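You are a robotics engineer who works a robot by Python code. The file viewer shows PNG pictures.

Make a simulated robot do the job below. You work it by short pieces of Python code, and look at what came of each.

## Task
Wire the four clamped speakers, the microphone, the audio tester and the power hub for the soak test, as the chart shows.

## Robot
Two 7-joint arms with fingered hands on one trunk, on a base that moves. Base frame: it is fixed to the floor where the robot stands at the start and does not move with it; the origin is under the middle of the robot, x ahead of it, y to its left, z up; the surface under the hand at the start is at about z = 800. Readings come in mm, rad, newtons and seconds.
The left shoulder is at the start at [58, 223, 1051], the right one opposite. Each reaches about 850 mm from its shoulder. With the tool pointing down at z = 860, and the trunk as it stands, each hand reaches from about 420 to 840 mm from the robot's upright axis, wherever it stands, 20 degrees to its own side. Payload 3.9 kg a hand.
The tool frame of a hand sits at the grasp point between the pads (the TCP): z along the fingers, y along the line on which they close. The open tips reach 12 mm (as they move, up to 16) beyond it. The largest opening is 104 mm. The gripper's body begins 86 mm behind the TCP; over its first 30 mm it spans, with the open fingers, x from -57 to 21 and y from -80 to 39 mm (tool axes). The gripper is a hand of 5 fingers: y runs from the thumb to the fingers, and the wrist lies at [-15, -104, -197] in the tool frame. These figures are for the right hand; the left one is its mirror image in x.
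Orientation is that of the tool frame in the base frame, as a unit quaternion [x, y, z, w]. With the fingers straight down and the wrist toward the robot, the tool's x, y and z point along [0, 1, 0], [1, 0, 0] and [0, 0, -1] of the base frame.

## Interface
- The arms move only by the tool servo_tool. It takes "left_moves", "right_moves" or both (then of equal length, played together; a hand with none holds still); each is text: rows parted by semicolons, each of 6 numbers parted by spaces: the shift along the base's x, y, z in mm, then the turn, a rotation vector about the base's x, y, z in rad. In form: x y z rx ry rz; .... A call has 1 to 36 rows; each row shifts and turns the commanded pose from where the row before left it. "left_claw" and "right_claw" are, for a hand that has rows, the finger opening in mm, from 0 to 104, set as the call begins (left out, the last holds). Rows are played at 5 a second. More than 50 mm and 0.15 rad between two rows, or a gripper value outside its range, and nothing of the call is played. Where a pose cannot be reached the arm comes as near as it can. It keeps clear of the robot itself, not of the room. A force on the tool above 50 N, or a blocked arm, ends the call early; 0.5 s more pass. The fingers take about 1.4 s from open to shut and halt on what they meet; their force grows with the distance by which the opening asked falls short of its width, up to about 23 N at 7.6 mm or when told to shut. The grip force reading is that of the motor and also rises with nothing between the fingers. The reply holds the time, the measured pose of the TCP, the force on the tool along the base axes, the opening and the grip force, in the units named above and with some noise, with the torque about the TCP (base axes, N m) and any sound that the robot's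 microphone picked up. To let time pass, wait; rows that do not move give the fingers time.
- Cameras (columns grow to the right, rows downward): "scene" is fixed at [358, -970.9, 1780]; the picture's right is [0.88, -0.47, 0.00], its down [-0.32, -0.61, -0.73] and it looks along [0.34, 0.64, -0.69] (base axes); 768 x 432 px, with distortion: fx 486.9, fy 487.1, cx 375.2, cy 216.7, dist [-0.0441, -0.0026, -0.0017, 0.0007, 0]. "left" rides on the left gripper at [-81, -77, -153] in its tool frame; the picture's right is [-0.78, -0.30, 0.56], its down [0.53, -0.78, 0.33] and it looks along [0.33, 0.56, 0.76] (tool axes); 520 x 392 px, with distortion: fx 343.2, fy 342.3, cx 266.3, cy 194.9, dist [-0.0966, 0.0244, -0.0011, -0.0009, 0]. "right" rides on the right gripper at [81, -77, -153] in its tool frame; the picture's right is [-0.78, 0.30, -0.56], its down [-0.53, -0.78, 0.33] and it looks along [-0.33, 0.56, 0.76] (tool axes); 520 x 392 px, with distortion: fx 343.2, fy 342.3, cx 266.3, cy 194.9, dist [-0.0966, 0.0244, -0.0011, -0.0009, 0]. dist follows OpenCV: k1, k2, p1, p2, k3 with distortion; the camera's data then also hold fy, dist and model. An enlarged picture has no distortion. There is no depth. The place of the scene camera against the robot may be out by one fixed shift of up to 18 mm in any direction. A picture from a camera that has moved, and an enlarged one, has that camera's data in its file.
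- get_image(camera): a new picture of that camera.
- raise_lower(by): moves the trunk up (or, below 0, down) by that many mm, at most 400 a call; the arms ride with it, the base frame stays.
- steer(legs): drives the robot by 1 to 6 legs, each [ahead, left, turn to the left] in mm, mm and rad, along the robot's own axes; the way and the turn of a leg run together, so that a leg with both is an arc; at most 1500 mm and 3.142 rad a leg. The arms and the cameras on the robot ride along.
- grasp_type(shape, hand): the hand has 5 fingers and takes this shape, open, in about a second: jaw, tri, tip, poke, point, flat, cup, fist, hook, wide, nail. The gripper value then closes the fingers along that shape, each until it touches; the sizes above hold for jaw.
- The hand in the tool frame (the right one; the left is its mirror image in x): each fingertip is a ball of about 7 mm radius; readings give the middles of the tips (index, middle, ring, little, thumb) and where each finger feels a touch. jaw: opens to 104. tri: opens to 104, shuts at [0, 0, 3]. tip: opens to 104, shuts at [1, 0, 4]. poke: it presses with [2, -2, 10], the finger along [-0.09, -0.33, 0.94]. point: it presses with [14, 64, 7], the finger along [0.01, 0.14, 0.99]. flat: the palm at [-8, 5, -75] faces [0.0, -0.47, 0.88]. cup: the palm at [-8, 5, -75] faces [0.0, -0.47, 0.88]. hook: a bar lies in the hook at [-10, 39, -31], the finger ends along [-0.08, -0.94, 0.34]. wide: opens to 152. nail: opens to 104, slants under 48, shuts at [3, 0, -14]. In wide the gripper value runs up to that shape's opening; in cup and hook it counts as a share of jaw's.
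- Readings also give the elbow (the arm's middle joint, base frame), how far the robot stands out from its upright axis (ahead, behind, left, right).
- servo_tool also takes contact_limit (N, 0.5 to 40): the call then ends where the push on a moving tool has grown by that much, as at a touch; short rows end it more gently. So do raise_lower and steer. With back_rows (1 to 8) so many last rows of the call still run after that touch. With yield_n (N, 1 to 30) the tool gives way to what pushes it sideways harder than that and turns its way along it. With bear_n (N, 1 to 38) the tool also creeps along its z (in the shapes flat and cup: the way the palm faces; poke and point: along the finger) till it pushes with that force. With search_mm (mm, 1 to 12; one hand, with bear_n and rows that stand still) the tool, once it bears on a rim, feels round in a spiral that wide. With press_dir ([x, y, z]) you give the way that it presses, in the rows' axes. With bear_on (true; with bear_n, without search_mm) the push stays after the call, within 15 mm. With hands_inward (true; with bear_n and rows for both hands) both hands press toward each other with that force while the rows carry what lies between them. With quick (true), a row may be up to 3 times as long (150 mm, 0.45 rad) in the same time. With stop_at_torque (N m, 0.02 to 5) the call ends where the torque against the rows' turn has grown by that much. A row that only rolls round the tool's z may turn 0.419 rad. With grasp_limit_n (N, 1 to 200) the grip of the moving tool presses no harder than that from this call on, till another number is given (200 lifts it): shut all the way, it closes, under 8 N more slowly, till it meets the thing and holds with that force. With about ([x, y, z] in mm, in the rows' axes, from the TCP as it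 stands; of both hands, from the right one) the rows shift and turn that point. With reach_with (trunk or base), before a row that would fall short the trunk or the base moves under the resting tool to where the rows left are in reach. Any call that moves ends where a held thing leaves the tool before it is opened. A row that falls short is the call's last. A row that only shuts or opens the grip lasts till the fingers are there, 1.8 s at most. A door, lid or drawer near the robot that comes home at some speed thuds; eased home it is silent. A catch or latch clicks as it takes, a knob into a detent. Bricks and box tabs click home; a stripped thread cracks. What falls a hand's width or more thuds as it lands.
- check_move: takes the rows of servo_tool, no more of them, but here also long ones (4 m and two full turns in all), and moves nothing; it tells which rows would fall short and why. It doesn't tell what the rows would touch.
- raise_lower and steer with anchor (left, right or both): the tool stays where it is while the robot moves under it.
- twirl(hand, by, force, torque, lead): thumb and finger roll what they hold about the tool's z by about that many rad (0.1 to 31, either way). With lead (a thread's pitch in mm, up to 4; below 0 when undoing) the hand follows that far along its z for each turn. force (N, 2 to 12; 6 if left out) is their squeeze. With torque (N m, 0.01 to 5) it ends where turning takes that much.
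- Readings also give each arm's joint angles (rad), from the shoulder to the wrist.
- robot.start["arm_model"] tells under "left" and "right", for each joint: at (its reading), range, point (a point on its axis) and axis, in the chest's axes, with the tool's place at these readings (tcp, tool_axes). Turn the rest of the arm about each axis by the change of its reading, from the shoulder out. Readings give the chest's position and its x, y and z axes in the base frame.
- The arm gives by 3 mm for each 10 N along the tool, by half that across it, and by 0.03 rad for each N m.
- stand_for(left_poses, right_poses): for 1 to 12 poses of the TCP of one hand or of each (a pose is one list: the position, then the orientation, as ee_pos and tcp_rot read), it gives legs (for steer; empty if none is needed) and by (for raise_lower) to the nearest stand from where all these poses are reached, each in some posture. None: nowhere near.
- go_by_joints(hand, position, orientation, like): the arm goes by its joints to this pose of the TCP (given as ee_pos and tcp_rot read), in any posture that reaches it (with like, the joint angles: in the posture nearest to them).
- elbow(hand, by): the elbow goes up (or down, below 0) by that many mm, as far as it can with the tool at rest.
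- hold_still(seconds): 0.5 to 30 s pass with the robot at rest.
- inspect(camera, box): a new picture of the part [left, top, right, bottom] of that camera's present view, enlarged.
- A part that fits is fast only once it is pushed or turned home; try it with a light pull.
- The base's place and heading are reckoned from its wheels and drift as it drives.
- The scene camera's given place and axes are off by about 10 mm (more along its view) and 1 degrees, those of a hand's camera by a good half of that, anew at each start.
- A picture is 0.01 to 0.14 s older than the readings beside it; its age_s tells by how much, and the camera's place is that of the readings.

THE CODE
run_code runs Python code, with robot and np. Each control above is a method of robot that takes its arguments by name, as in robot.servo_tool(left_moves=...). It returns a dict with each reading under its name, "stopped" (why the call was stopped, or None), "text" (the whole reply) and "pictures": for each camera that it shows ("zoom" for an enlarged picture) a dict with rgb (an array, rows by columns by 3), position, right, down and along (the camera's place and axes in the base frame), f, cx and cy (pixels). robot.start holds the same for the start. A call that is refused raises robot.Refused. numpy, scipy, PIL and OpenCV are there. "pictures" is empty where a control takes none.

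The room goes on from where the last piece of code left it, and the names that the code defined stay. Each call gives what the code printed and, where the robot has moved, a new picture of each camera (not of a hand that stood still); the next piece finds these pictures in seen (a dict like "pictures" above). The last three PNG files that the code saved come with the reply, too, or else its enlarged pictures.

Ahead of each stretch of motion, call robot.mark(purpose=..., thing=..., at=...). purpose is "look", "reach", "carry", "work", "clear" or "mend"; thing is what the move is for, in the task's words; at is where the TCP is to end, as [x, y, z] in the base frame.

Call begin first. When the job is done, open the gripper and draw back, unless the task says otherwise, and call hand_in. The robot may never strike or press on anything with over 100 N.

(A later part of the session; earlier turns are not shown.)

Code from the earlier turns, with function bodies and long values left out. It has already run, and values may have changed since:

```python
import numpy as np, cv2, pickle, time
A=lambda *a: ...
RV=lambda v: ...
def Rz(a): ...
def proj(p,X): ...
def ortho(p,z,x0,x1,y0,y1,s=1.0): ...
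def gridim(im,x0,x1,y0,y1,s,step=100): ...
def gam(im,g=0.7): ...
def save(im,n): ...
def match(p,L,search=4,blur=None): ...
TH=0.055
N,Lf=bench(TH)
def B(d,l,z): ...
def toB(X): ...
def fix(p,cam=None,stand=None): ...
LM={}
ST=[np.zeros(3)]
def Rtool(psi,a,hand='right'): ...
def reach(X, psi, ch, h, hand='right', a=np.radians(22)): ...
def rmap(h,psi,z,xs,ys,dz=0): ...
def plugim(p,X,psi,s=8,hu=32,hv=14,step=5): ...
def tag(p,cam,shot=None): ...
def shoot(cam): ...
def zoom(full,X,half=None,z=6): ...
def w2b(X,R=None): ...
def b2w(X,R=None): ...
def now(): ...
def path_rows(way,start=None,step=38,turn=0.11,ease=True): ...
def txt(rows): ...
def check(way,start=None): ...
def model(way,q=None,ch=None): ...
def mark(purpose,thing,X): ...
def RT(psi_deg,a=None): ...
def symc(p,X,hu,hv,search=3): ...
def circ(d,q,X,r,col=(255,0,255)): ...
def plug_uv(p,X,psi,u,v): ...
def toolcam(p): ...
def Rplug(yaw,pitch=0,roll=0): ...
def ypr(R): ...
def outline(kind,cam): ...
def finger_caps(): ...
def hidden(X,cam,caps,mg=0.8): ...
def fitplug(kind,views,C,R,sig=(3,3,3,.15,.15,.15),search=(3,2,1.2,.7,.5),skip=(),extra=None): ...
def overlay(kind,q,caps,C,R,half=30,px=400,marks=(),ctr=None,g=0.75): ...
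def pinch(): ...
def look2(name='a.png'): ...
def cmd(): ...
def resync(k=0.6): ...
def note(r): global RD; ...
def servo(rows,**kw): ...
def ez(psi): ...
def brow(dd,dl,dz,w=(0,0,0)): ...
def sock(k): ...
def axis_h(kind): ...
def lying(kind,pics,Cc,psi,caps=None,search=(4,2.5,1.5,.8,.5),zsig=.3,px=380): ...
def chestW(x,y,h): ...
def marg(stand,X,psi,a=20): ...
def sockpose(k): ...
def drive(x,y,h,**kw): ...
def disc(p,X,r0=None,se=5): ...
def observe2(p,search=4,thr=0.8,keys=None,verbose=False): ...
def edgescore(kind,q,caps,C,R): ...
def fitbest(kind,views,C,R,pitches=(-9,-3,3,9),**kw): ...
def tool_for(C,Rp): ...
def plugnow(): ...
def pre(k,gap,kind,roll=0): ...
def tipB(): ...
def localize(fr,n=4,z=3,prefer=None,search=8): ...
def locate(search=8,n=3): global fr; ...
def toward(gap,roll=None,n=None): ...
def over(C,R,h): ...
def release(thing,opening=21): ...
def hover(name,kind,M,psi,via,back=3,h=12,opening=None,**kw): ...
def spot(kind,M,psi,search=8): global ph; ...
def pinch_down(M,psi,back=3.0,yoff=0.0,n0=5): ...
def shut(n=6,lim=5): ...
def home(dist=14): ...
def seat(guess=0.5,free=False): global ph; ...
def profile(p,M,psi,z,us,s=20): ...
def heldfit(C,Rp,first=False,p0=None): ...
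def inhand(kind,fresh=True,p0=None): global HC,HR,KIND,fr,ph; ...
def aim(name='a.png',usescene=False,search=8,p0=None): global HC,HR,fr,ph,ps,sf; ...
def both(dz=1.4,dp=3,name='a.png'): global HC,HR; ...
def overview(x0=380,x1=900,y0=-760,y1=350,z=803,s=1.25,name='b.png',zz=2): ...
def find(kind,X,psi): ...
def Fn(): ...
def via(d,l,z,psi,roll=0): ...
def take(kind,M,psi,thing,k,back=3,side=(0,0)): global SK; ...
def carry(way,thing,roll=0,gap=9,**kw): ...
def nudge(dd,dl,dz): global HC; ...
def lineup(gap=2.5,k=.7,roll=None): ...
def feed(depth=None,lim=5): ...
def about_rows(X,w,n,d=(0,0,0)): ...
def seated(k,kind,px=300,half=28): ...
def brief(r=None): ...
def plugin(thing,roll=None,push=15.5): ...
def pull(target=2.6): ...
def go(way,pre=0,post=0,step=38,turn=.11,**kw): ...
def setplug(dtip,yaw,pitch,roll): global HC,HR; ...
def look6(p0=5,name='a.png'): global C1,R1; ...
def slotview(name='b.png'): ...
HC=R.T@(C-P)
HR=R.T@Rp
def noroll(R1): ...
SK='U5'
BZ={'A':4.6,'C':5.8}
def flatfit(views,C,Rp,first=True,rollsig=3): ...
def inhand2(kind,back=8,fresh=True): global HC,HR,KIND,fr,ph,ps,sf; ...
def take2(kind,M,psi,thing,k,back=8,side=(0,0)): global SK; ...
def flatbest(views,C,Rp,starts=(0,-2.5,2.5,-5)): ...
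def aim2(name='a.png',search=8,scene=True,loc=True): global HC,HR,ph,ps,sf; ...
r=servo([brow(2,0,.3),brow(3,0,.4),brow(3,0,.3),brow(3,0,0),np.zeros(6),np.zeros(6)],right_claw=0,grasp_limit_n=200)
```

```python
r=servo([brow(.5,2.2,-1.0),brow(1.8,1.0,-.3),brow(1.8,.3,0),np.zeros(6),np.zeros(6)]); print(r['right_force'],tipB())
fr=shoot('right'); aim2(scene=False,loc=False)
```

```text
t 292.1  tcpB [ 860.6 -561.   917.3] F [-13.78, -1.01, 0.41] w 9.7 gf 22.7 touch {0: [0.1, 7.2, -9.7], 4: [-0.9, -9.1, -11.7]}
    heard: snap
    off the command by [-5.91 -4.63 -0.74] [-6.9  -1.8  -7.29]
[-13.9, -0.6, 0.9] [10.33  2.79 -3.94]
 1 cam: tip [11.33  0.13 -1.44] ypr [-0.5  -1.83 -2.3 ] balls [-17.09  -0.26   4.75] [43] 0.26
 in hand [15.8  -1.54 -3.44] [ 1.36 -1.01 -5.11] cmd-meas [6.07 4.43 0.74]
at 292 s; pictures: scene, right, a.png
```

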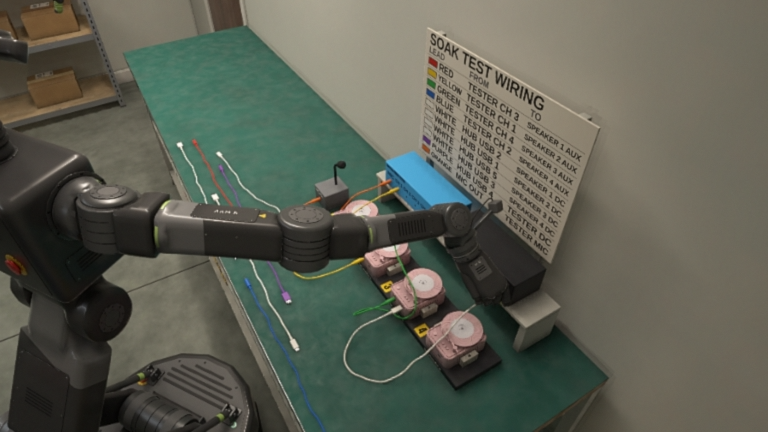

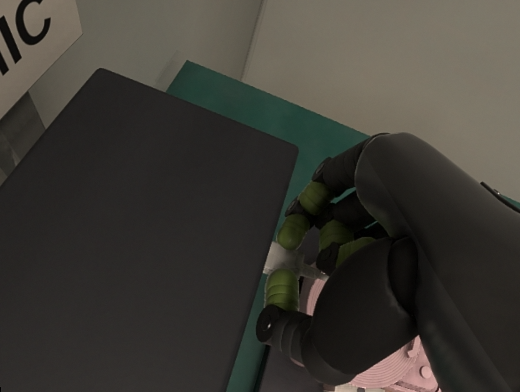

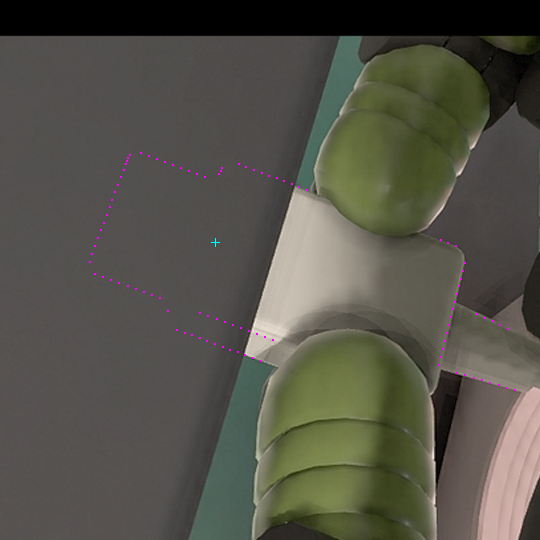

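```python
src='''
def pull(target=2.6,extra=4.2):
    """ease off by plain rows to a pull of about 'target' N"""
    e=toB(cmd()[0]-now()[0]); d=A(-(max(1,e[0])+extra),-e[1],-.5*e[2])
    for it in range(3):
        n=max(1,int(np.ceil(-d[0]/3.6))); r=servo([brow(*(d/n))]*n+[np.zeros(6)]*3); d=A(-(Fn()+target)/1.7,0,0)
        if Fn()<-target+1: break
    print('   pull %.1f N'%-Fn()); return r
def devcheck(keys):
    sf=shoot('scene'); out={}
    for k in keys:
        p=zoom(sf,LM[k]['X'],z=4); q=fix(p); uv,sc=match(q,LM[k],6)
        if uv is not None: out[k]=(((uv-proj(q,LM[k]['X']))*np.linalg.norm(q['position']-LM[k]['X'])/q['f']).round(1).tolist(),round(float(sc),2))
    print(out)
'''
open('lib11.py','a').write(src); exec(src)
pull(); fr=shoot('right'); aim2(scene=False,loc=False); devcheck(['hPOW','hHUB','hU3','hU4','hU5'])
overview(380,900,-760,350,s=1.1,name='b.png',zz=2)
```

```text
t 293.4  tcpB [ 856.2 -557.8  915.5] F [1.26, -0.54, 1.24] w 9.2 gf 23.2 touch {0: [0.9, 6.5, -10.8], 4: [1.1, -9.0, -10.8]}
    off the command by [-0.3   3.14 -2.17] [-2.63 -0.11  3.61]
t 294.3  tcpB [ 856.  -559.5  917.3] F [3.28, 0.64, 1.74] w 8.8 gf 23.2 touch {0: [2.5, 5.8, -11.1], 4: [3.4, -10.3, -10.5]}
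   pull 3.3 N
 1 cam: tip [ 9.61 -1.7  -0.53] ypr [-6.27 -2.23 -1.98] balls [-18.21   0.73   4.89] [58] 0.41
 in hand [18.94  0.78 -3.58] [-5.05 -0.88 -4.91] cmd-meas [-0.45 -1.46  0.37]
{'hU4': ([-1.7, -4.3], 0.31), 'hU5': ([2.8, 5.5], 0.2)}
at 294 s; pictures: scene, right, left, a.png, b.png
```

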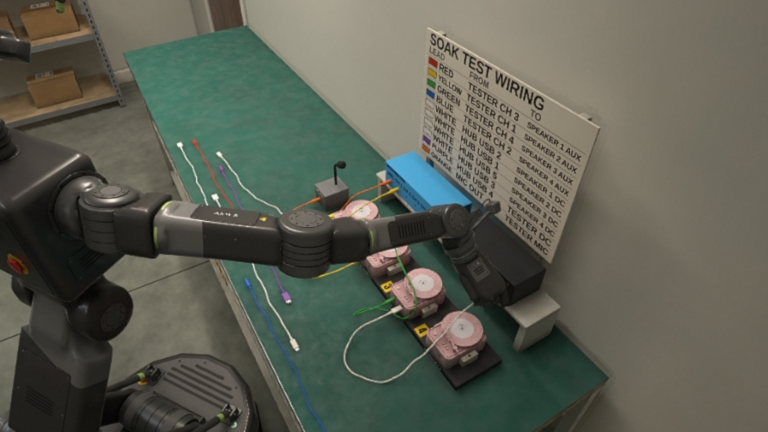

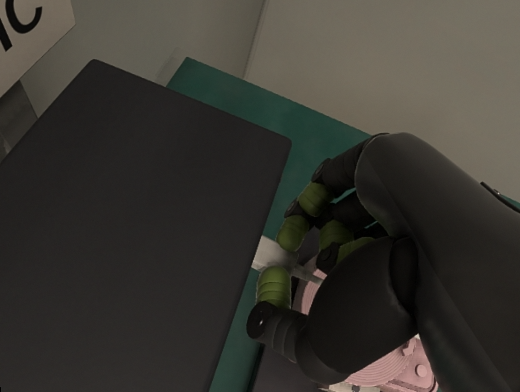

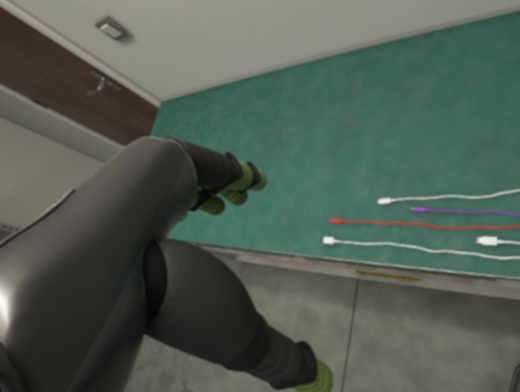

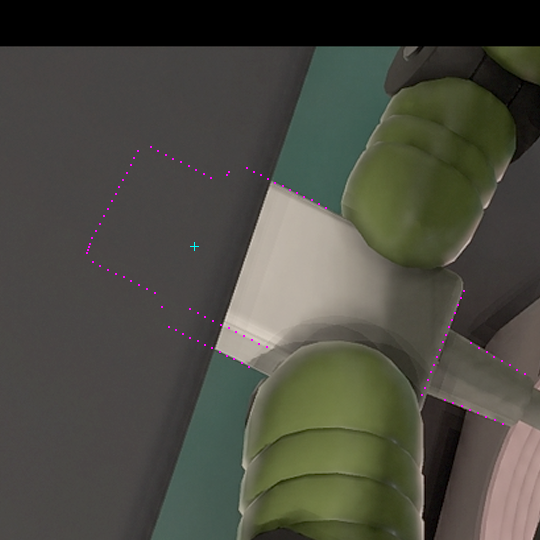

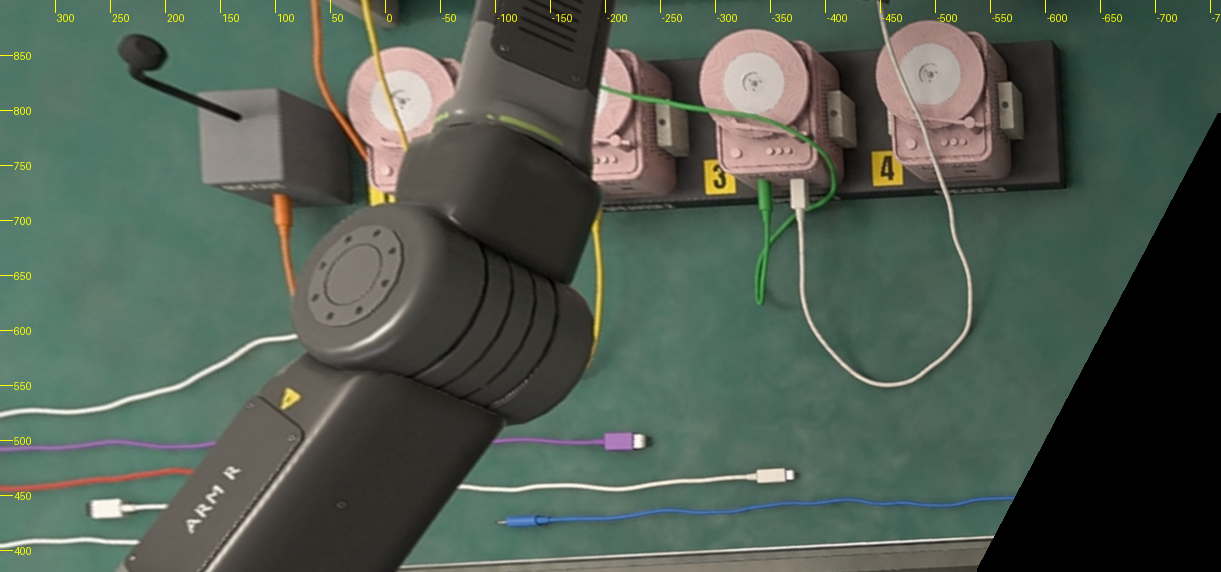

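```python
M,psi,im=find('C',(468,-353),-87); save(im,'a.png')
TILT=np.radians(6); R=RT(psi); Cg=M-ez(psi)*8
way=[(B(835,-560,950),RT(3,20)),(B(700,-520,945),RT(-15,14)),(B(540,-430,890),RT(-65,8)),(over(Cg,R,45),R),(over(Cg,R,0),R)]
HC0,HR0=HC,HR
HR=Rtool(0,TILT).T; HC=A(3,-1,-14.5)+HR@A(21,0,-4.5)
way2=[via(480,-470,850,-70),via(580,-650,860,-10),via(670,-640,845,3),pre('D4',6,'C'),pre('D4',-14,'C')]
model(way+way2); print(check(way+way2,cmd())[:300])
HC,HR=HC0,HR0; TILT=np.radians(20)
```

```text
lying C mid [ 468.17 -353.11  802.85] B [ 449.87 -376.15  802.85] ypr [-87.48   1.8    1.79] {'sd': array([0.11, 0.26, 0.3 , 1.01, 0.75, 0.34]), 'n': array([115]), 'med': 0.74}
   [ 862. -517.  950.] [ 1.31  1.41 -1.54  0.96 -2.21  1.22 -1.09] err 0.0 margin 0.65 elbow [ 479. -464. 1194.]
   [ 725. -484.  945.] [ 1.    1.62 -1.27  1.52 -2.12  1.65 -0.61] err 0.0 margin 0.36 elbow [ 431. -510. 1217.]
   [ 561. -402.  890.] [ 0.65  1.63 -1.1   1.75 -1.5   1.76  0.4 ] err 0.0 margin 0.25 elbow [ 433. -508. 1219.]
   [ 467. -344.  839.] [ 0.38  1.64 -1.05  1.94 -1.3   1.39  0.84] err 0.0 margin 0.57 elbow [ 434. -508. 1221.]
   [ 467. -344.  794.] [ 0.3   1.53 -1.04  1.85 -1.36  1.35  0.83] err 0.0 margin 0.66 elbow [ 441. -501. 1188.]
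   [ 494. -425.  840.] [ 0.13  1.75 -0.93  1.86 -1.39  1.37  0.44] err 0.0 margin 0.64 elbow [ 431. -506. 1258.]
   [ 590. -617.  850.] [-0.07  1.94 -1.17  1.62 -1.84  0.75 -0.49] err 0.0 margin 0.63 elbow [ 431. -491. 1313.]
   [ 679. -608.  835.] [-0.1   1.77 -0.93  1.35 -1.89  0.81 -0.82] err 0.0 margin 0.80 elbow [ 440. -499. 1261.]
   [ 694. -552.  830.] [-0.11  1.69 -0.74  1.41 -2.    1.01 -0.77] err 0.0 margin 0.86 elbow [ 441. -501. 1239.]
   [ 714. -551.  830.] [-0.06  1.62 -0.67  1.32 -2.04  1.08 -0.86] err 0.0 margin 0.82 elbow [ 440. -503. 1215.]
every row is in reach
right fingertips at the last pose, as now bent (base frame): [[711.0, -572.0, 843.0], [694.0, -560.0, 886.0], [677.0, -559.0, 891.0], [665.0, -557.0, 894.0], [712.0, -546.0, 844.0]]
at 294 s; pictures: scene, a.png
```

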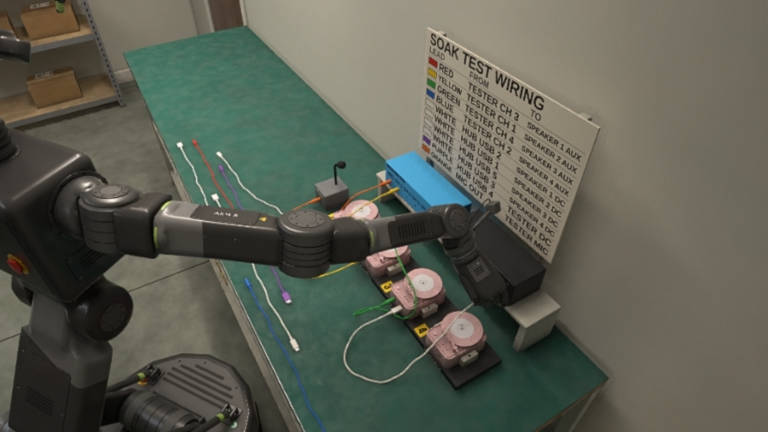

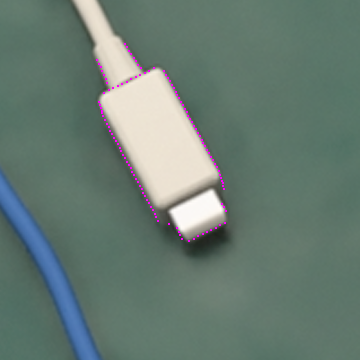

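```python
release('white lead USB-A plug',22)
TILT=np.radians(6); BZ['C']=4.4
hover('second white lead USB-C plug','C',M,psi,way[:3],back=8,h=10,opening=22)
M,psi=spot('C',M,psi)
i0=seated('U5','A'); i1=seated('D3','C'); save(np.hstack([i0,i1]),'b.png'); devcheck(['hPOW','hHUB','hU3','hU4','hU5'])
```

```text
t 295.6  tcpB [ 852.2 -559.8  933.6] F [0.6, 0.4, 0.8] w 22.0 gf 0.1 touch None
    off the command by [-0.9   1.16 -2.07] [-2.3   1.92  1.7 ]
t 299.7  tcpB [ 448.  -366.3  803.9] F [0.4, -0.7, -1.0] w 22.3 gf 0.1 touch None
 NO landmarks
lying C mid [ 467.84 -352.4   803.01] B [ 449.58 -375.42  803.01] ypr [-86.74   0.71  -4.23] {'sd': array([0.15, 0.12, 0.28, 0.62, 0.76, 0.37]), 'n': array([136]), 'med': 0.51}
U5 gap 0.4 [-1.53  1.67  0.95] [0.4, 0.4, 7.5]
D3 gap 0.4 [-0.75 -0.54  1.1 ] [0.4, 0.0, 4.7]
{'hPOW': ([0.1, -0.2], 0.99), 'hHUB': ([0.0, -0.1], 0.99), 'hU3': ([-0.0, -0.2], 0.99), 'hU4': ([0.0, -0.2], 0.99), 'hU5': ([-0.0, -0.1], 0.99)}
at 300 s; pictures: scene, right, a.png, b.png
```

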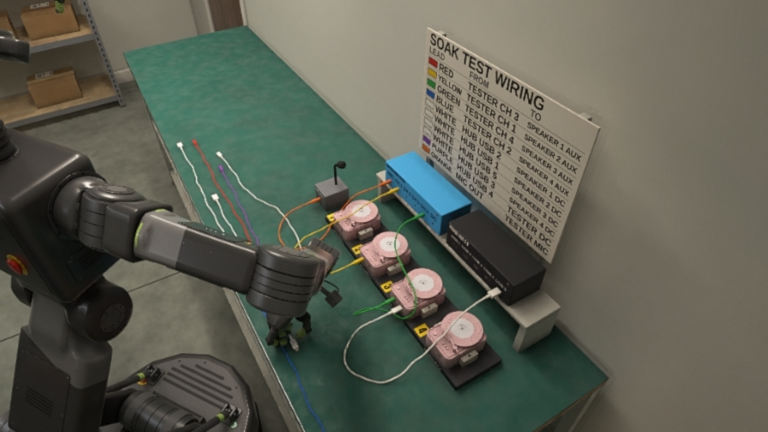

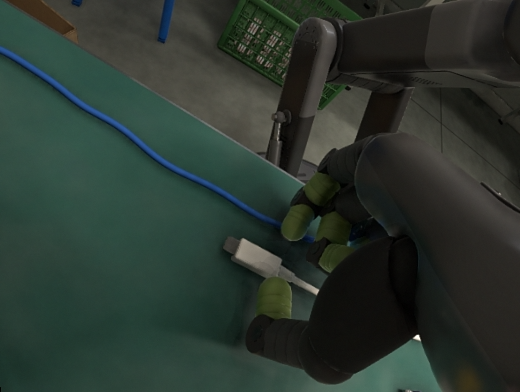

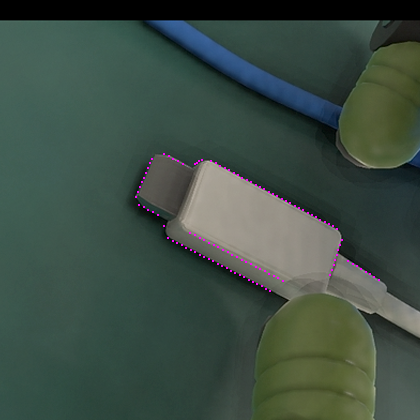

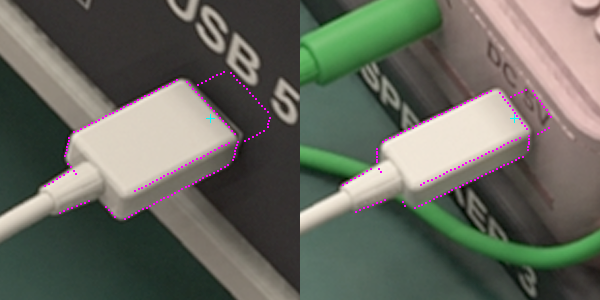

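```python
pinch_down(M,psi,8,n0=5); r=shut(7); SK='D4'; KIND='C'
fr=shoot('right'); i0=gam(zoom(fr,now()[0]+now()[1]@A(5,-2,-7),z=4)['rgb'],.7)
assert r['right_finger_force']>3 and r.get('right_touch'),'no hold'
mark('carry','second white lead USB-C plug',sock(SK)-N*40)
r=servo([brow(0,0,5),brow(0,-1,8),brow(0,-4,8),brow(0,-4,4)],right_claw=0,grasp_limit_n=13); print(r['right_fingertips'][0],r['right_fingertips'][4])
i1=inhand2('C',8); save(np.hstack([i0,cv2.resize(i1,(392,392))]),'b.png')
```

```text
t 301.4  tcpB [ 450.1 -365.1  792.9] F [-0.03, -0.48, 1.97] w 22.4 gf 0.0 touch None
    pinch off target [-1.19 -1.13  0.59]
t 303.8  tcpB [ 450.  -365.   792.7] F [-1.68, 0.61, 2.01] w 8.6 gf 4.8 touch {0: [1.5, 5.6, -10.8], 4: [2.7, -6.8, -14.0]}
    [3.0, 11.2, -14.0] [1.6, -13.3, -15.7]
t 305.2  tcpB [ 449.7 -375.3  816.6] F [0.2, 0.0, -0.3] w 7.0 gf 13.1 touch {0: [1.2, 4.9, -10.2], 4: [-0.7, -6.3, -10.1]}
[2.5, 9.8, -12.4] [2.7, -11.5, -14.3]
in hand [23.9   0.91 -5.65] [-0.66 -2.66  0.02] balls [-22.24   1.51   4.41] [104] 0.33
at 305 s; pictures: scene, right, b.png
```

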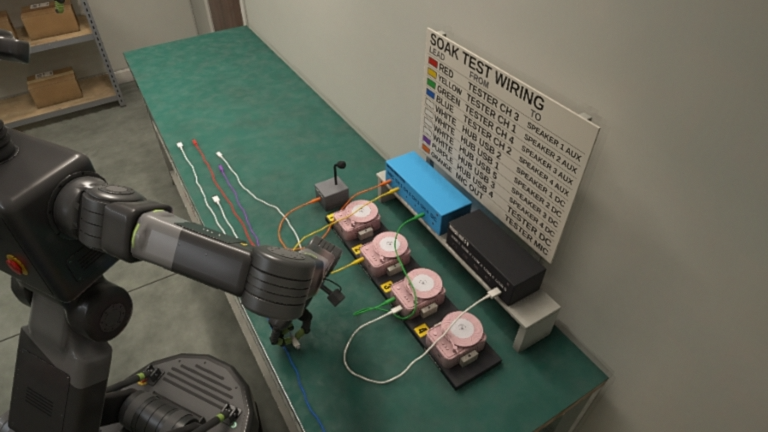

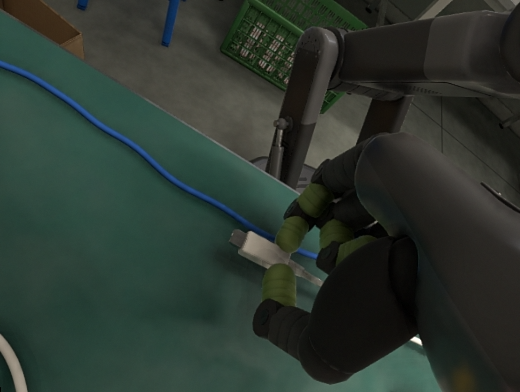

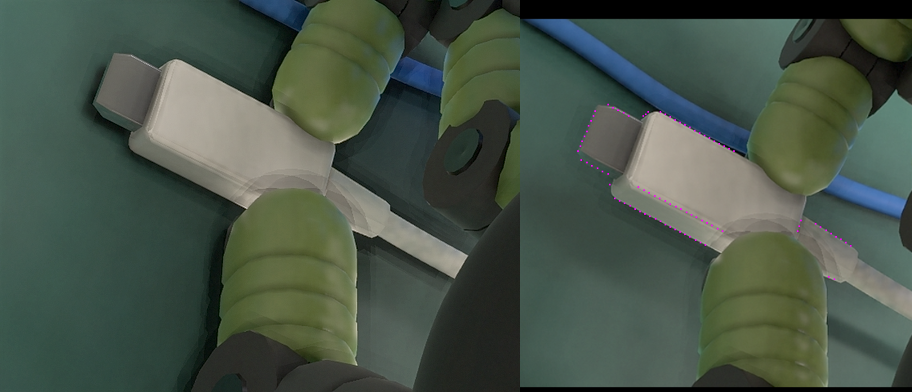

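```python
src='''
RB={'A':0,'C':-4.6}
_flatfit0=flatfit
def flatfit(views,C,Rp,first=True,rollsig=3):
    b=np.radians(RB[KIND]); C1,R1,inf,bl=_flatfit0(views,C,Rp@RV([b,0,0]),first,rollsig); return C1,R1@RV([-b,0,0]),inf,bl
def noroll(R1): return R1
'''
open('lib11.py','a').write(src); exec(src)
save(inhand2('C',9),'b.png')
a=ypr(Rtool(0,TILT)@HR); assert abs(a).max()<6
way=[via(465,-520,838,-80),via(555,-640,856,-35),via(655,-652,848,0),via(672,-615,841,3),pre('D4',8,'C')]
t=check(way+[pre(SK,-18,KIND)],cmd()).split('\nright fingertips')[0]; assert t.startswith('every'),t
mark('carry','second white lead USB-C plug',way[-1][0]); r=go(way,step=32,post=3,right_claw=0,grasp_limit_n=8)
if not r['stopped']: aim2()
```

```text
in hand [23.86  0.93 -5.68] [-0.62 -2.43  3.78] balls [-22.17   1.48   4.49] [98] 0.48
t 309.6  tcpB [ 662.2 -586.2  829.9] F [-0.18, 0.1, -0.38] w 6.6 gf 8.1 touch {0: [2.7, 5.0, -11.0], 4: [2.1, -6.8, -11.9]}
 landmarks ['dsc4'] (0.14, []) ex [ 0.6 -0.1  0.4  0.   0.8  0.1] st [-4.97 -0.1  16.12]
 1 cam: tip [-10.37   2.66   0.75] ypr [ 5.77  2.71 -4.81] balls [-19.87   0.77   5.24] [102] 0.28
 2 cam: tip [-10.36   2.65   0.76] ypr [ 5.79  2.74 -5.11] balls [-19.87   0.75   5.25] [102   0] 0.27
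 in hand [23.16 -1.9  -7.12] [ 5.06  0.81 -1.06] cmd-meas [1.34 0.83 0.72]
at 310 s; pictures: scene, right, b.png, a.png
```

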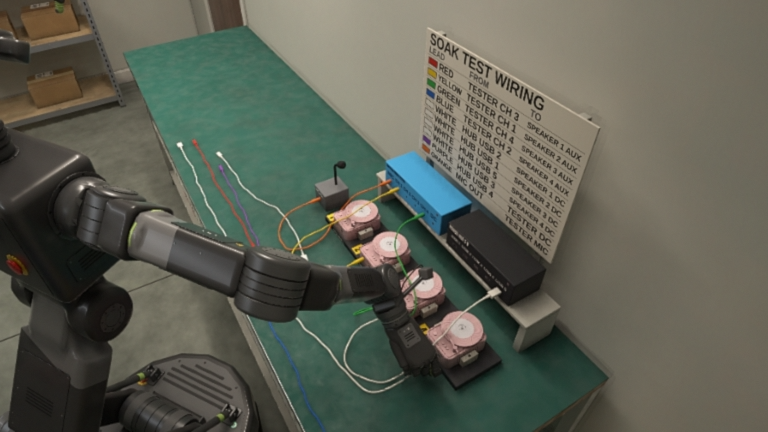

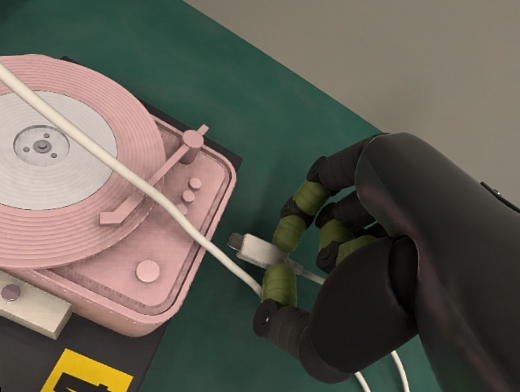

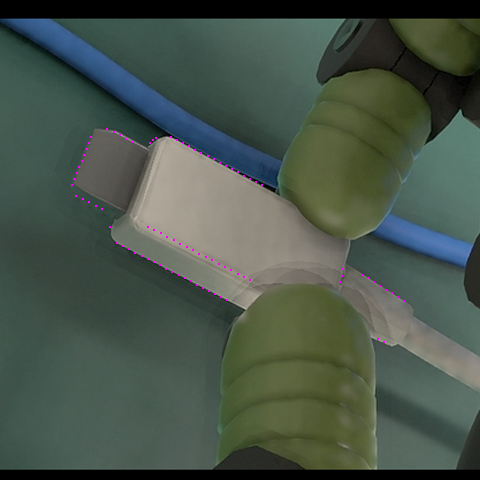

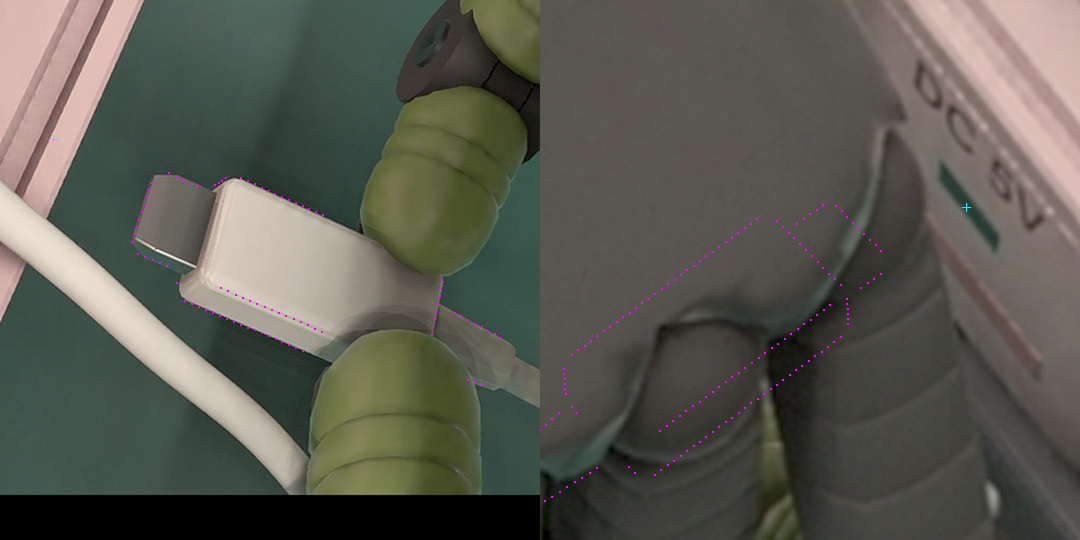

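```python
nudge(0,.3,.6)
mark('work','second white lead USB-C plug into speaker 4 DC',pre(SK,-6.7,'C')[0])
lineup(gap=2.5,k=.6); H0=HC.copy(); R0=HR.copy()
aim2(scene=False)
```

```text
tip [-10.36   2.95   1.36]
t 310.6  tcpB [ 668.8 -585.2  829.2] F [0.1, 0.1, -0.4] w 6.6 gf 8.1 touch {0: [1.8, 5.0, -10.9], 4: [2.2, -7.0, -12.6]}
   tip [-2.89  0.23 -0.68] cmd-meas [0.92 0.08 0.98]
 landmarks ['dsc4'] (0.24, []) ex [-0.7 -0.7 -0.5  0.6 -1.   0.4] st [-4.92 -0.17 16.13]
 1 cam: tip [-2.64  0.09 -0.23] ypr [ 1.2   2.04 -0.19] balls [-19.84   1.23   5.02] [100] 0.18
 in hand [23.4  -1.89 -8.07] [ 6.35  2.8  -1.23] cmd-meas [0.92 0.08 0.98]
at 311 s; pictures: scene, right, a.png
```

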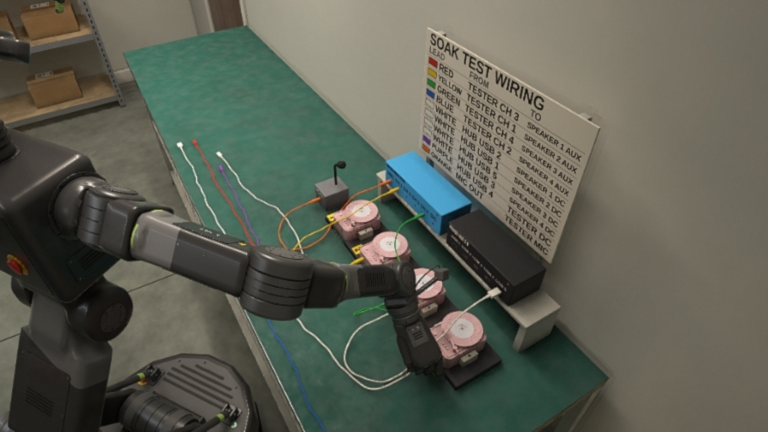

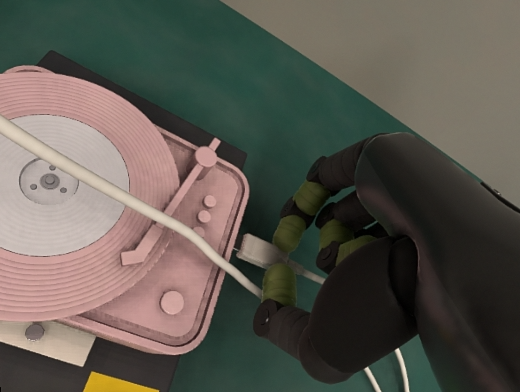

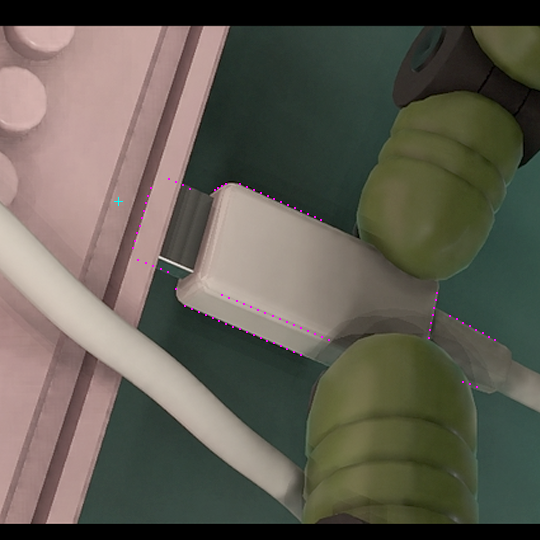

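```python
r=servo([brow(2,0,0),brow(2,0,0),brow(2,0,.2),brow(1.5,.3,.3),np.zeros(6),np.zeros(6)],right_claw=0,grasp_limit_n=14); print(r['right_force'],tipB())
aim2(scene=False)
```

```text
t 311.9  tcpB [ 674.4 -586.2  831.2] F [-4.09, -0.09, 0.11] w 5.5 gf 13.9 touch {0: [-0.3, 4.8, -8.8], 4: [0.8, -6.8, -9.9]}
    off the command by [-3.01 -1.56  0.52] [-3.67  1.54 -2.77]
[-4.3, -0.7, 0.9] [ 2.73 -0.98  1.76]
 landmarks ['dsc4'] (0.07, []) ex [ 0.2 -0.2  0.1  0.2  0.3  0.1] st [-4.93 -0.16 16.1 ]
 1 cam: tip [ 1.05 -1.71 -0.82] ypr [-0.78 -1.24  0.06] balls [-19.49   0.95   5.68] [92] 0.32
 in hand [21.6  -1.24 -6.03] [ 4.32 -0.44 -0.84] cmd-meas [ 3.06  1.46 -0.52]
at 312 s; pictures: scene, right, a.png
```

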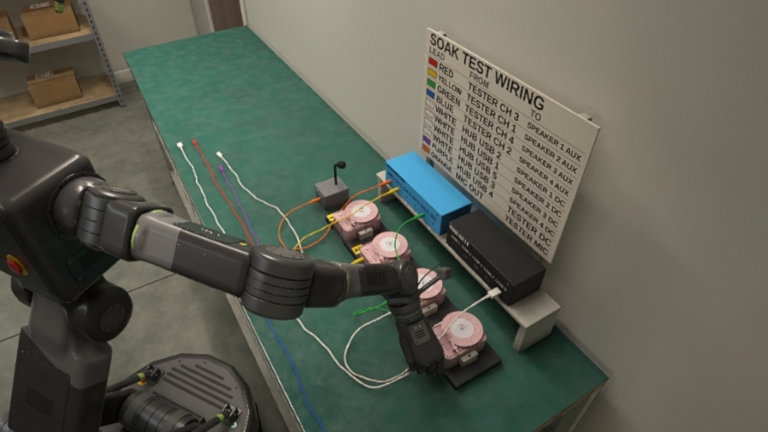

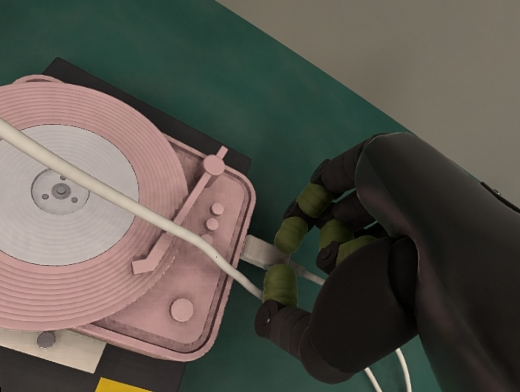

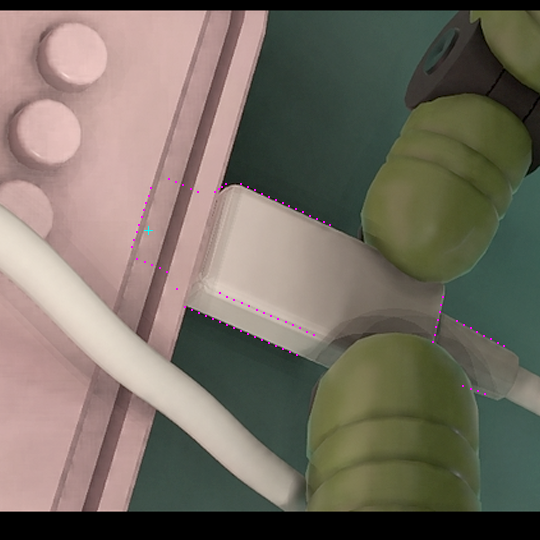

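```python
r=servo([brow(.3,1.5,-.8),brow(1.8,.7,0),np.zeros(6),np.zeros(6)]); print(r['right_force'],tipB(),r['right_fingertips'][0],r['right_fingertips'][4])
aim2(scene=False)
```

```text
t 312.8  tcpB [ 675.  -585.7  830.4] F [-7.21, -1.14, 0.58] w 5.6 gf 14.1 touch {0: [0.9, 5.4, -10.5], 4: [0.1, -7.3, -11.4]}
    off the command by [-4.43 -3.33  0.52] [-1.49  1.52 -6.67]
[-7.8, -0.7, 0.8] [ 1.66 -1.35 -1.62] [3.2, 10.1, -12.4] [2.0, -12.2, -16.2]
 landmarks ['dsc4'] (0.11, []) ex [-0.2  0.4 -0.1 -0.4 -0.3 -0.2] st [-4.92 -0.17 16.13]
 1 cam: tip [ 1.1  -1.43 -0.25] ypr [-2.09  0.98 -0.33] balls [-18.99   0.33   5.8 ] [84] 0.29
 in hand [21.14 -1.21 -7.18] [ 3.27  1.79 -1.33] cmd-meas [ 4.54  3.18 -0.52]
at 313 s; pictures: scene, a.png
```

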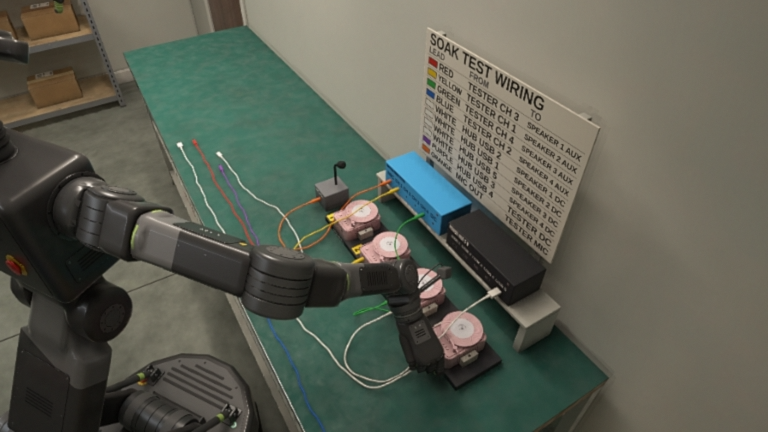

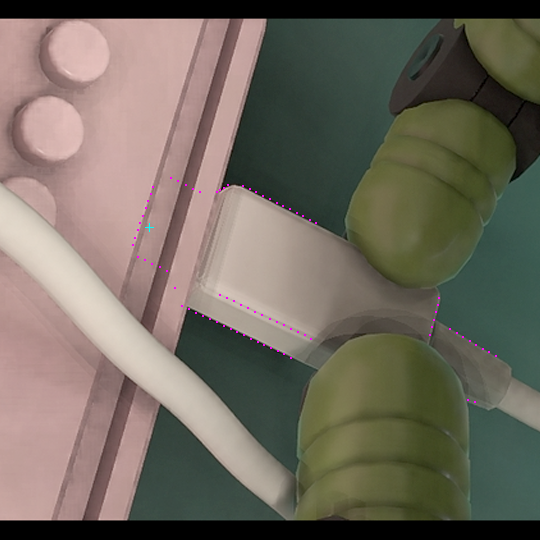

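```python
pd=[float(v) for v in Rz(ST[-1][2]).T@N]
r=servo(np.zeros((3,6)),bear_n=14,search_mm=3,press_dir=pd); print(r['right_force'],tipB(),r['right_fingertips'][0],r['right_fingertips'][4])
aim2(scene=False)
```

```text
t 320.8 STOP stopped in row 3 (right hand): the held  tcpB [ 694.9 -587.3  832.3] F [-7.68, 0.08, 0.97] w 0.2 gf 13.7 touch None
    the right tool went since the first touch: [20.5, -0.5, 2.5]
[-5.0, 0.5, 0.7] [20.73 -0.27  2.23] [5.4, 4.0, -12.6] [0.4, -5.5, -14.8]
 landmarks ['dsc4', 'sp4'] (0.54, []) ex [ 0.8 -0.4  0.3  0.4  1.   0.2] st [-4.93 -0.05 16.05]
 1 cam: tip [14.41  0.91  2.34] ypr [ 0.75  3.62 -0.01] balls [-12.3   -1.98   5.2 ] [22] 1.22
 in hand [14.89 -2.68 -7.79] [1.09 3.13 1.47] cmd-meas [ 4.6  -0.2  -0.58]
at 323 s; pictures: scene, right, a.png
```

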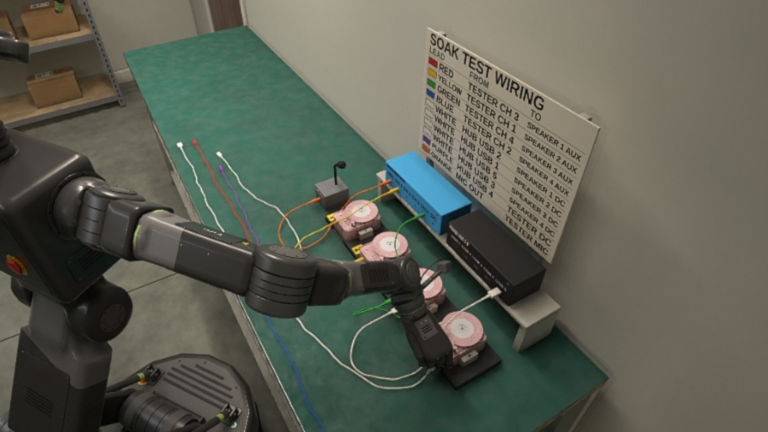

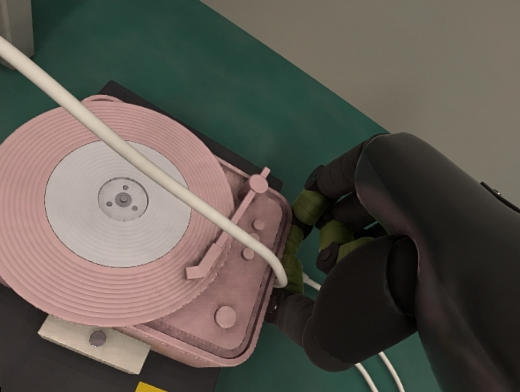

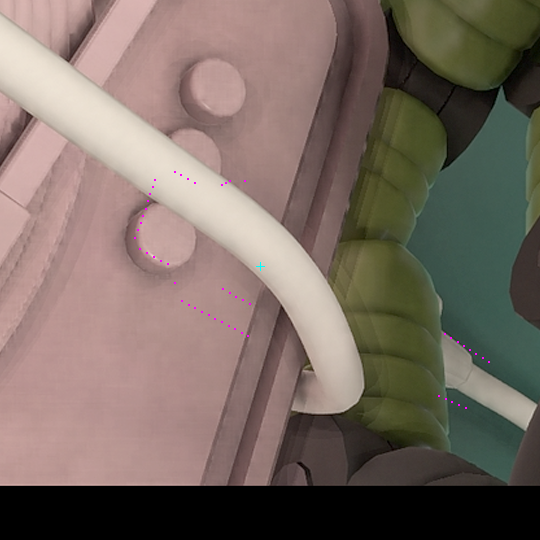

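```python
mark('mend','second white lead USB-C plug',now()[0]+B(-45,-8,10))
r=servo([brow(-8,0,0),brow(-14,-3,3),brow(-14,-3,4),brow(-10,-2,3),np.zeros(6)],right_claw=22)
locate(n=2); save(gam(zoom(fr,B(670,-585,805),z=2.2)['rgb'],.7),'a.png')
sf=shoot('scene'); save(gam(zoom(sf,B(670,-575,815),z=5)['rgb'],.7),'b.png')
```

```text
t 324.0  tcpB [ 651.1 -594.6  842.3] F [1.0, 0.5, 0.9] w 21.9 gf 0.0 touch None
    off the command by [-2.31  0.81  0.58] [-0.11  0.02  2.  ]
 landmarks ['dsc4'] (0.28, []) ex [-0.6  0.9 -0.4 -0.9 -0.9 -0.8] st [-4.93 -0.08 16.1 ]
at 324 s; pictures: scene, right, a.png, b.png
```

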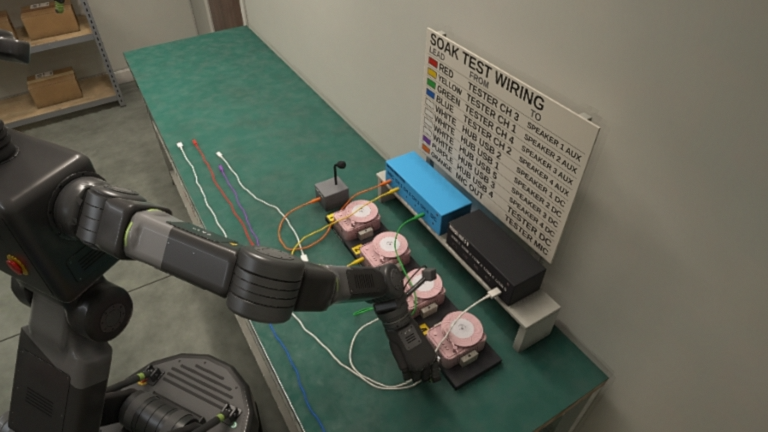

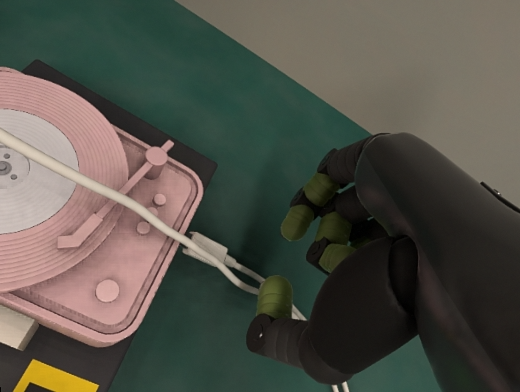

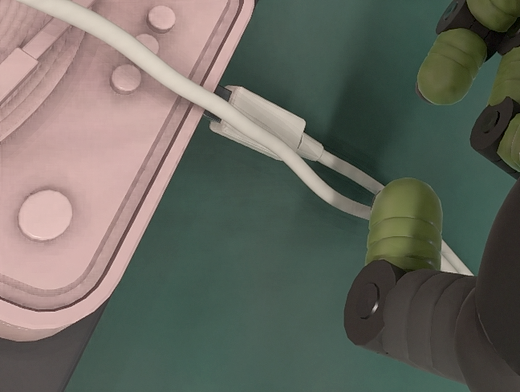

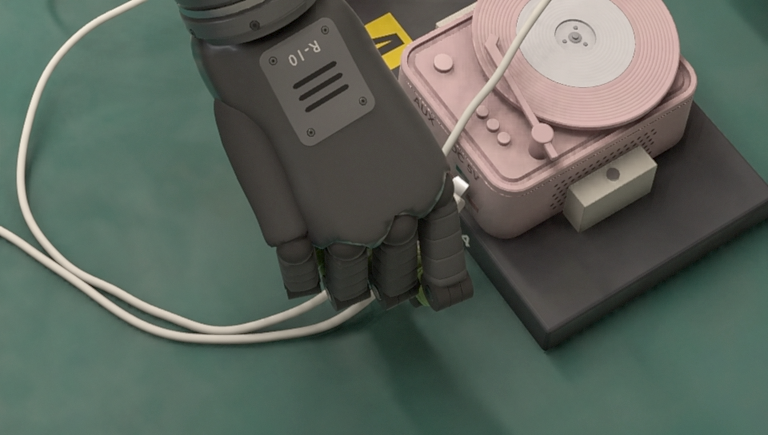

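```python
ph=zoom(fr,B(680,-592,815),z=4); q=fix(ph); caps=finger_caps()
res=[]
for pit in (25,35,45,55):
  for l0 in (-586,-592,-598):
    Rp=Rplug(TH,np.radians(pit)); zt=803+ (6.4+30)*np.sin(np.radians(pit)); C=B(700.5,l0,zt)-Rp[:,0]*6.4
    def ex(C,Rp): return [((C+Rp[:,0]*6.4)@N-700.5)/.5]
    try: C1,R1,inf=fitplug('C',[(q,caps)],C,Rp,sig=(6,6,6,.3,.3,.3),search=(4,3,2,1.2,.7),extra=ex,skip=[(0,'edge')])
    except Exception as e: continue
    res.append((round(edgescore('C',q,caps,C1,R1),2),C1,R1))
res.sort(key=lambda o:-o[0])
for s,C1,R1 in res[:5]: print(s,toB(C1),ypr(Rz(-TH)@R1),toB(C1-R1[:,0]*26))
s,C1,R1=res[0]
save(np.hstack([overlay('C',q,caps,C1,R1,32,600,ctr=C1-R1[:,0]*20,g=.7),overlay('C',q,[(C1,C1,500)],C1,R1,32,600,ctr=C1-R1[:,0]*20,g=1.0)]),'a.png')
im=ortho(fix(zoom(fr,B(640,-580,802),z=1.6)),802,560,760,-640,-440,3.2); gridim(gam(im,.7),560,760,-640,-440,3.2,20).save('b.png')
im=ortho(fix(zoom(sf,B(620,-575,802),z=5)),802,560,760,-640,-440,3.2); gridim(gam(im,.7),560,760,-640,-440,3.2,20).save('c.png')
```

```text
4.38 [ 694.7  -592.82  824.52] [ 9.6  19.43 -2.08] [ 670.53 -596.91  815.88]
4.37 [ 694.71 -592.94  824.2 ] [ 9.64 19.32 -1.49] [ 670.53 -597.05  815.59]
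3.97 [ 700.44 -588.04  813.48] [ 74.53  66.77 -70.87] [ 697.7  -597.93  789.59]
3.9 [ 701.08 -584.03  823.13] [ 97.51  66.76 -94.89] [ 702.42 -594.2   799.24]
2.63 [ 697.1  -596.21  828.19] [  8.21  51.18 -11.41] [ 680.97 -598.54  807.93]
at 324 s; pictures: a.png, b.png, c.png
```

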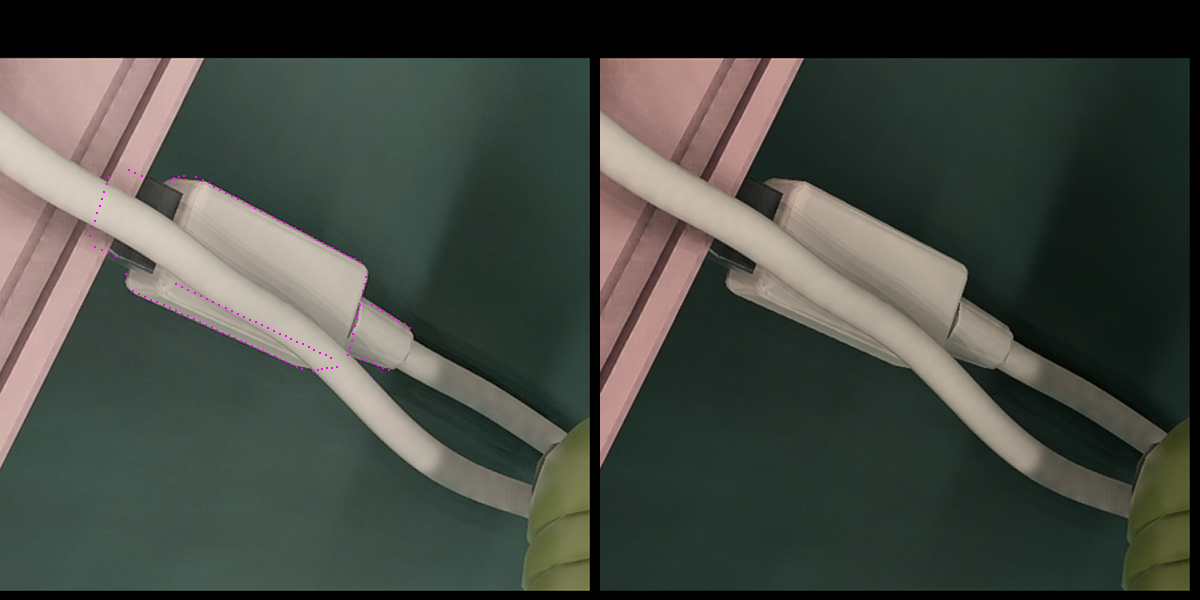

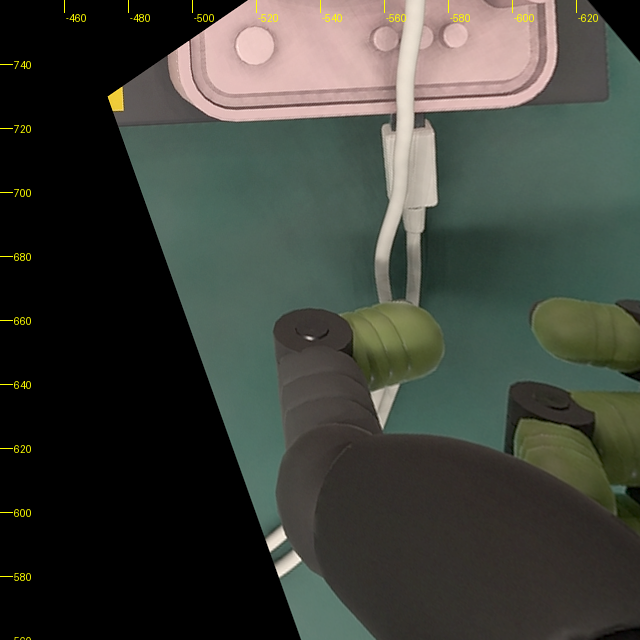

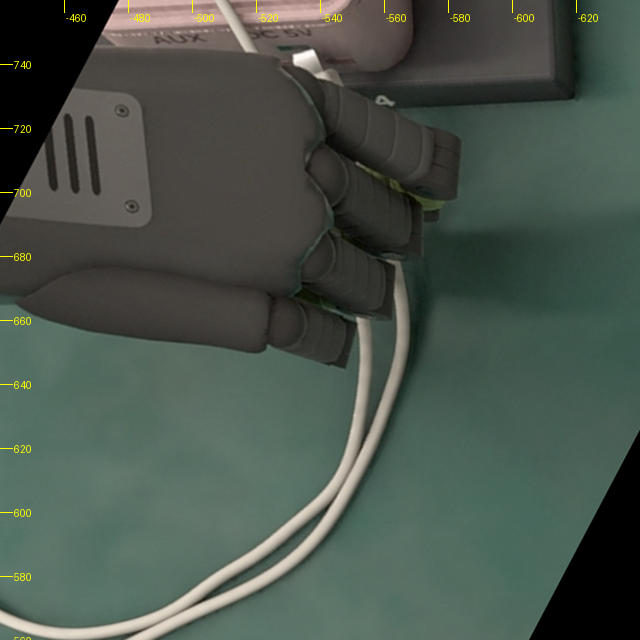

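```python
ps=zoom(sf,B(695,-590,832),z=6); qs=fix(ps); out=[]; ims=[]
for zt in (826,830,834,837):
    def ex(C,Rp): T=C+Rp[:,0]*6.4; return [(T@N-700.5)/1.0,(T[2]-zt)/.3]
    C2,R2,inf=fitplug('C',[(q,caps)],C1+(q['position']-C1)/(q['position']-C1)[2]*(zt-826.6),R1,sig=(6,6,6,.3,.3,.3),search=(2,1.2,.7),extra=ex,skip=[(0,'edge')])
    print(zt,round(edgescore('C',q,caps,C2,R2),2),toB(C2+R2[:,0]*6.4),ypr(Rz(-TH)@R2),toB(C2-R2[:,0]*36),inf['med']); out.append((C2,R2))
    ims.append(overlay('C',qs,[],C2,R2,14,300,[sock(SK)],ctr=B(697,-590,833),g=.8))
save(np.hstack(ims),'a.png')
```

```text
826 4.31 [ 700.88 -592.05  826.02] [ 9.19 18.4  -1.82] [ 661.16 -598.48  812.63] 0.47
830 4.31 [ 700.82 -590.29  829.97] [10.95 21.79 -7.88] [ 662.16 -597.77  814.23] 0.29
834 4.22 [ 701.41 -588.45  833.98] [ 11.87  23.25 -14.86] [ 663.29 -596.46  817.24] 0.23
837 5.17 [ 701.72 -587.14  836.95] [ 12.67  24.68 -18.22] [ 664.13 -595.59  819.25] 0.23
at 324 s; pictures: a.png
```

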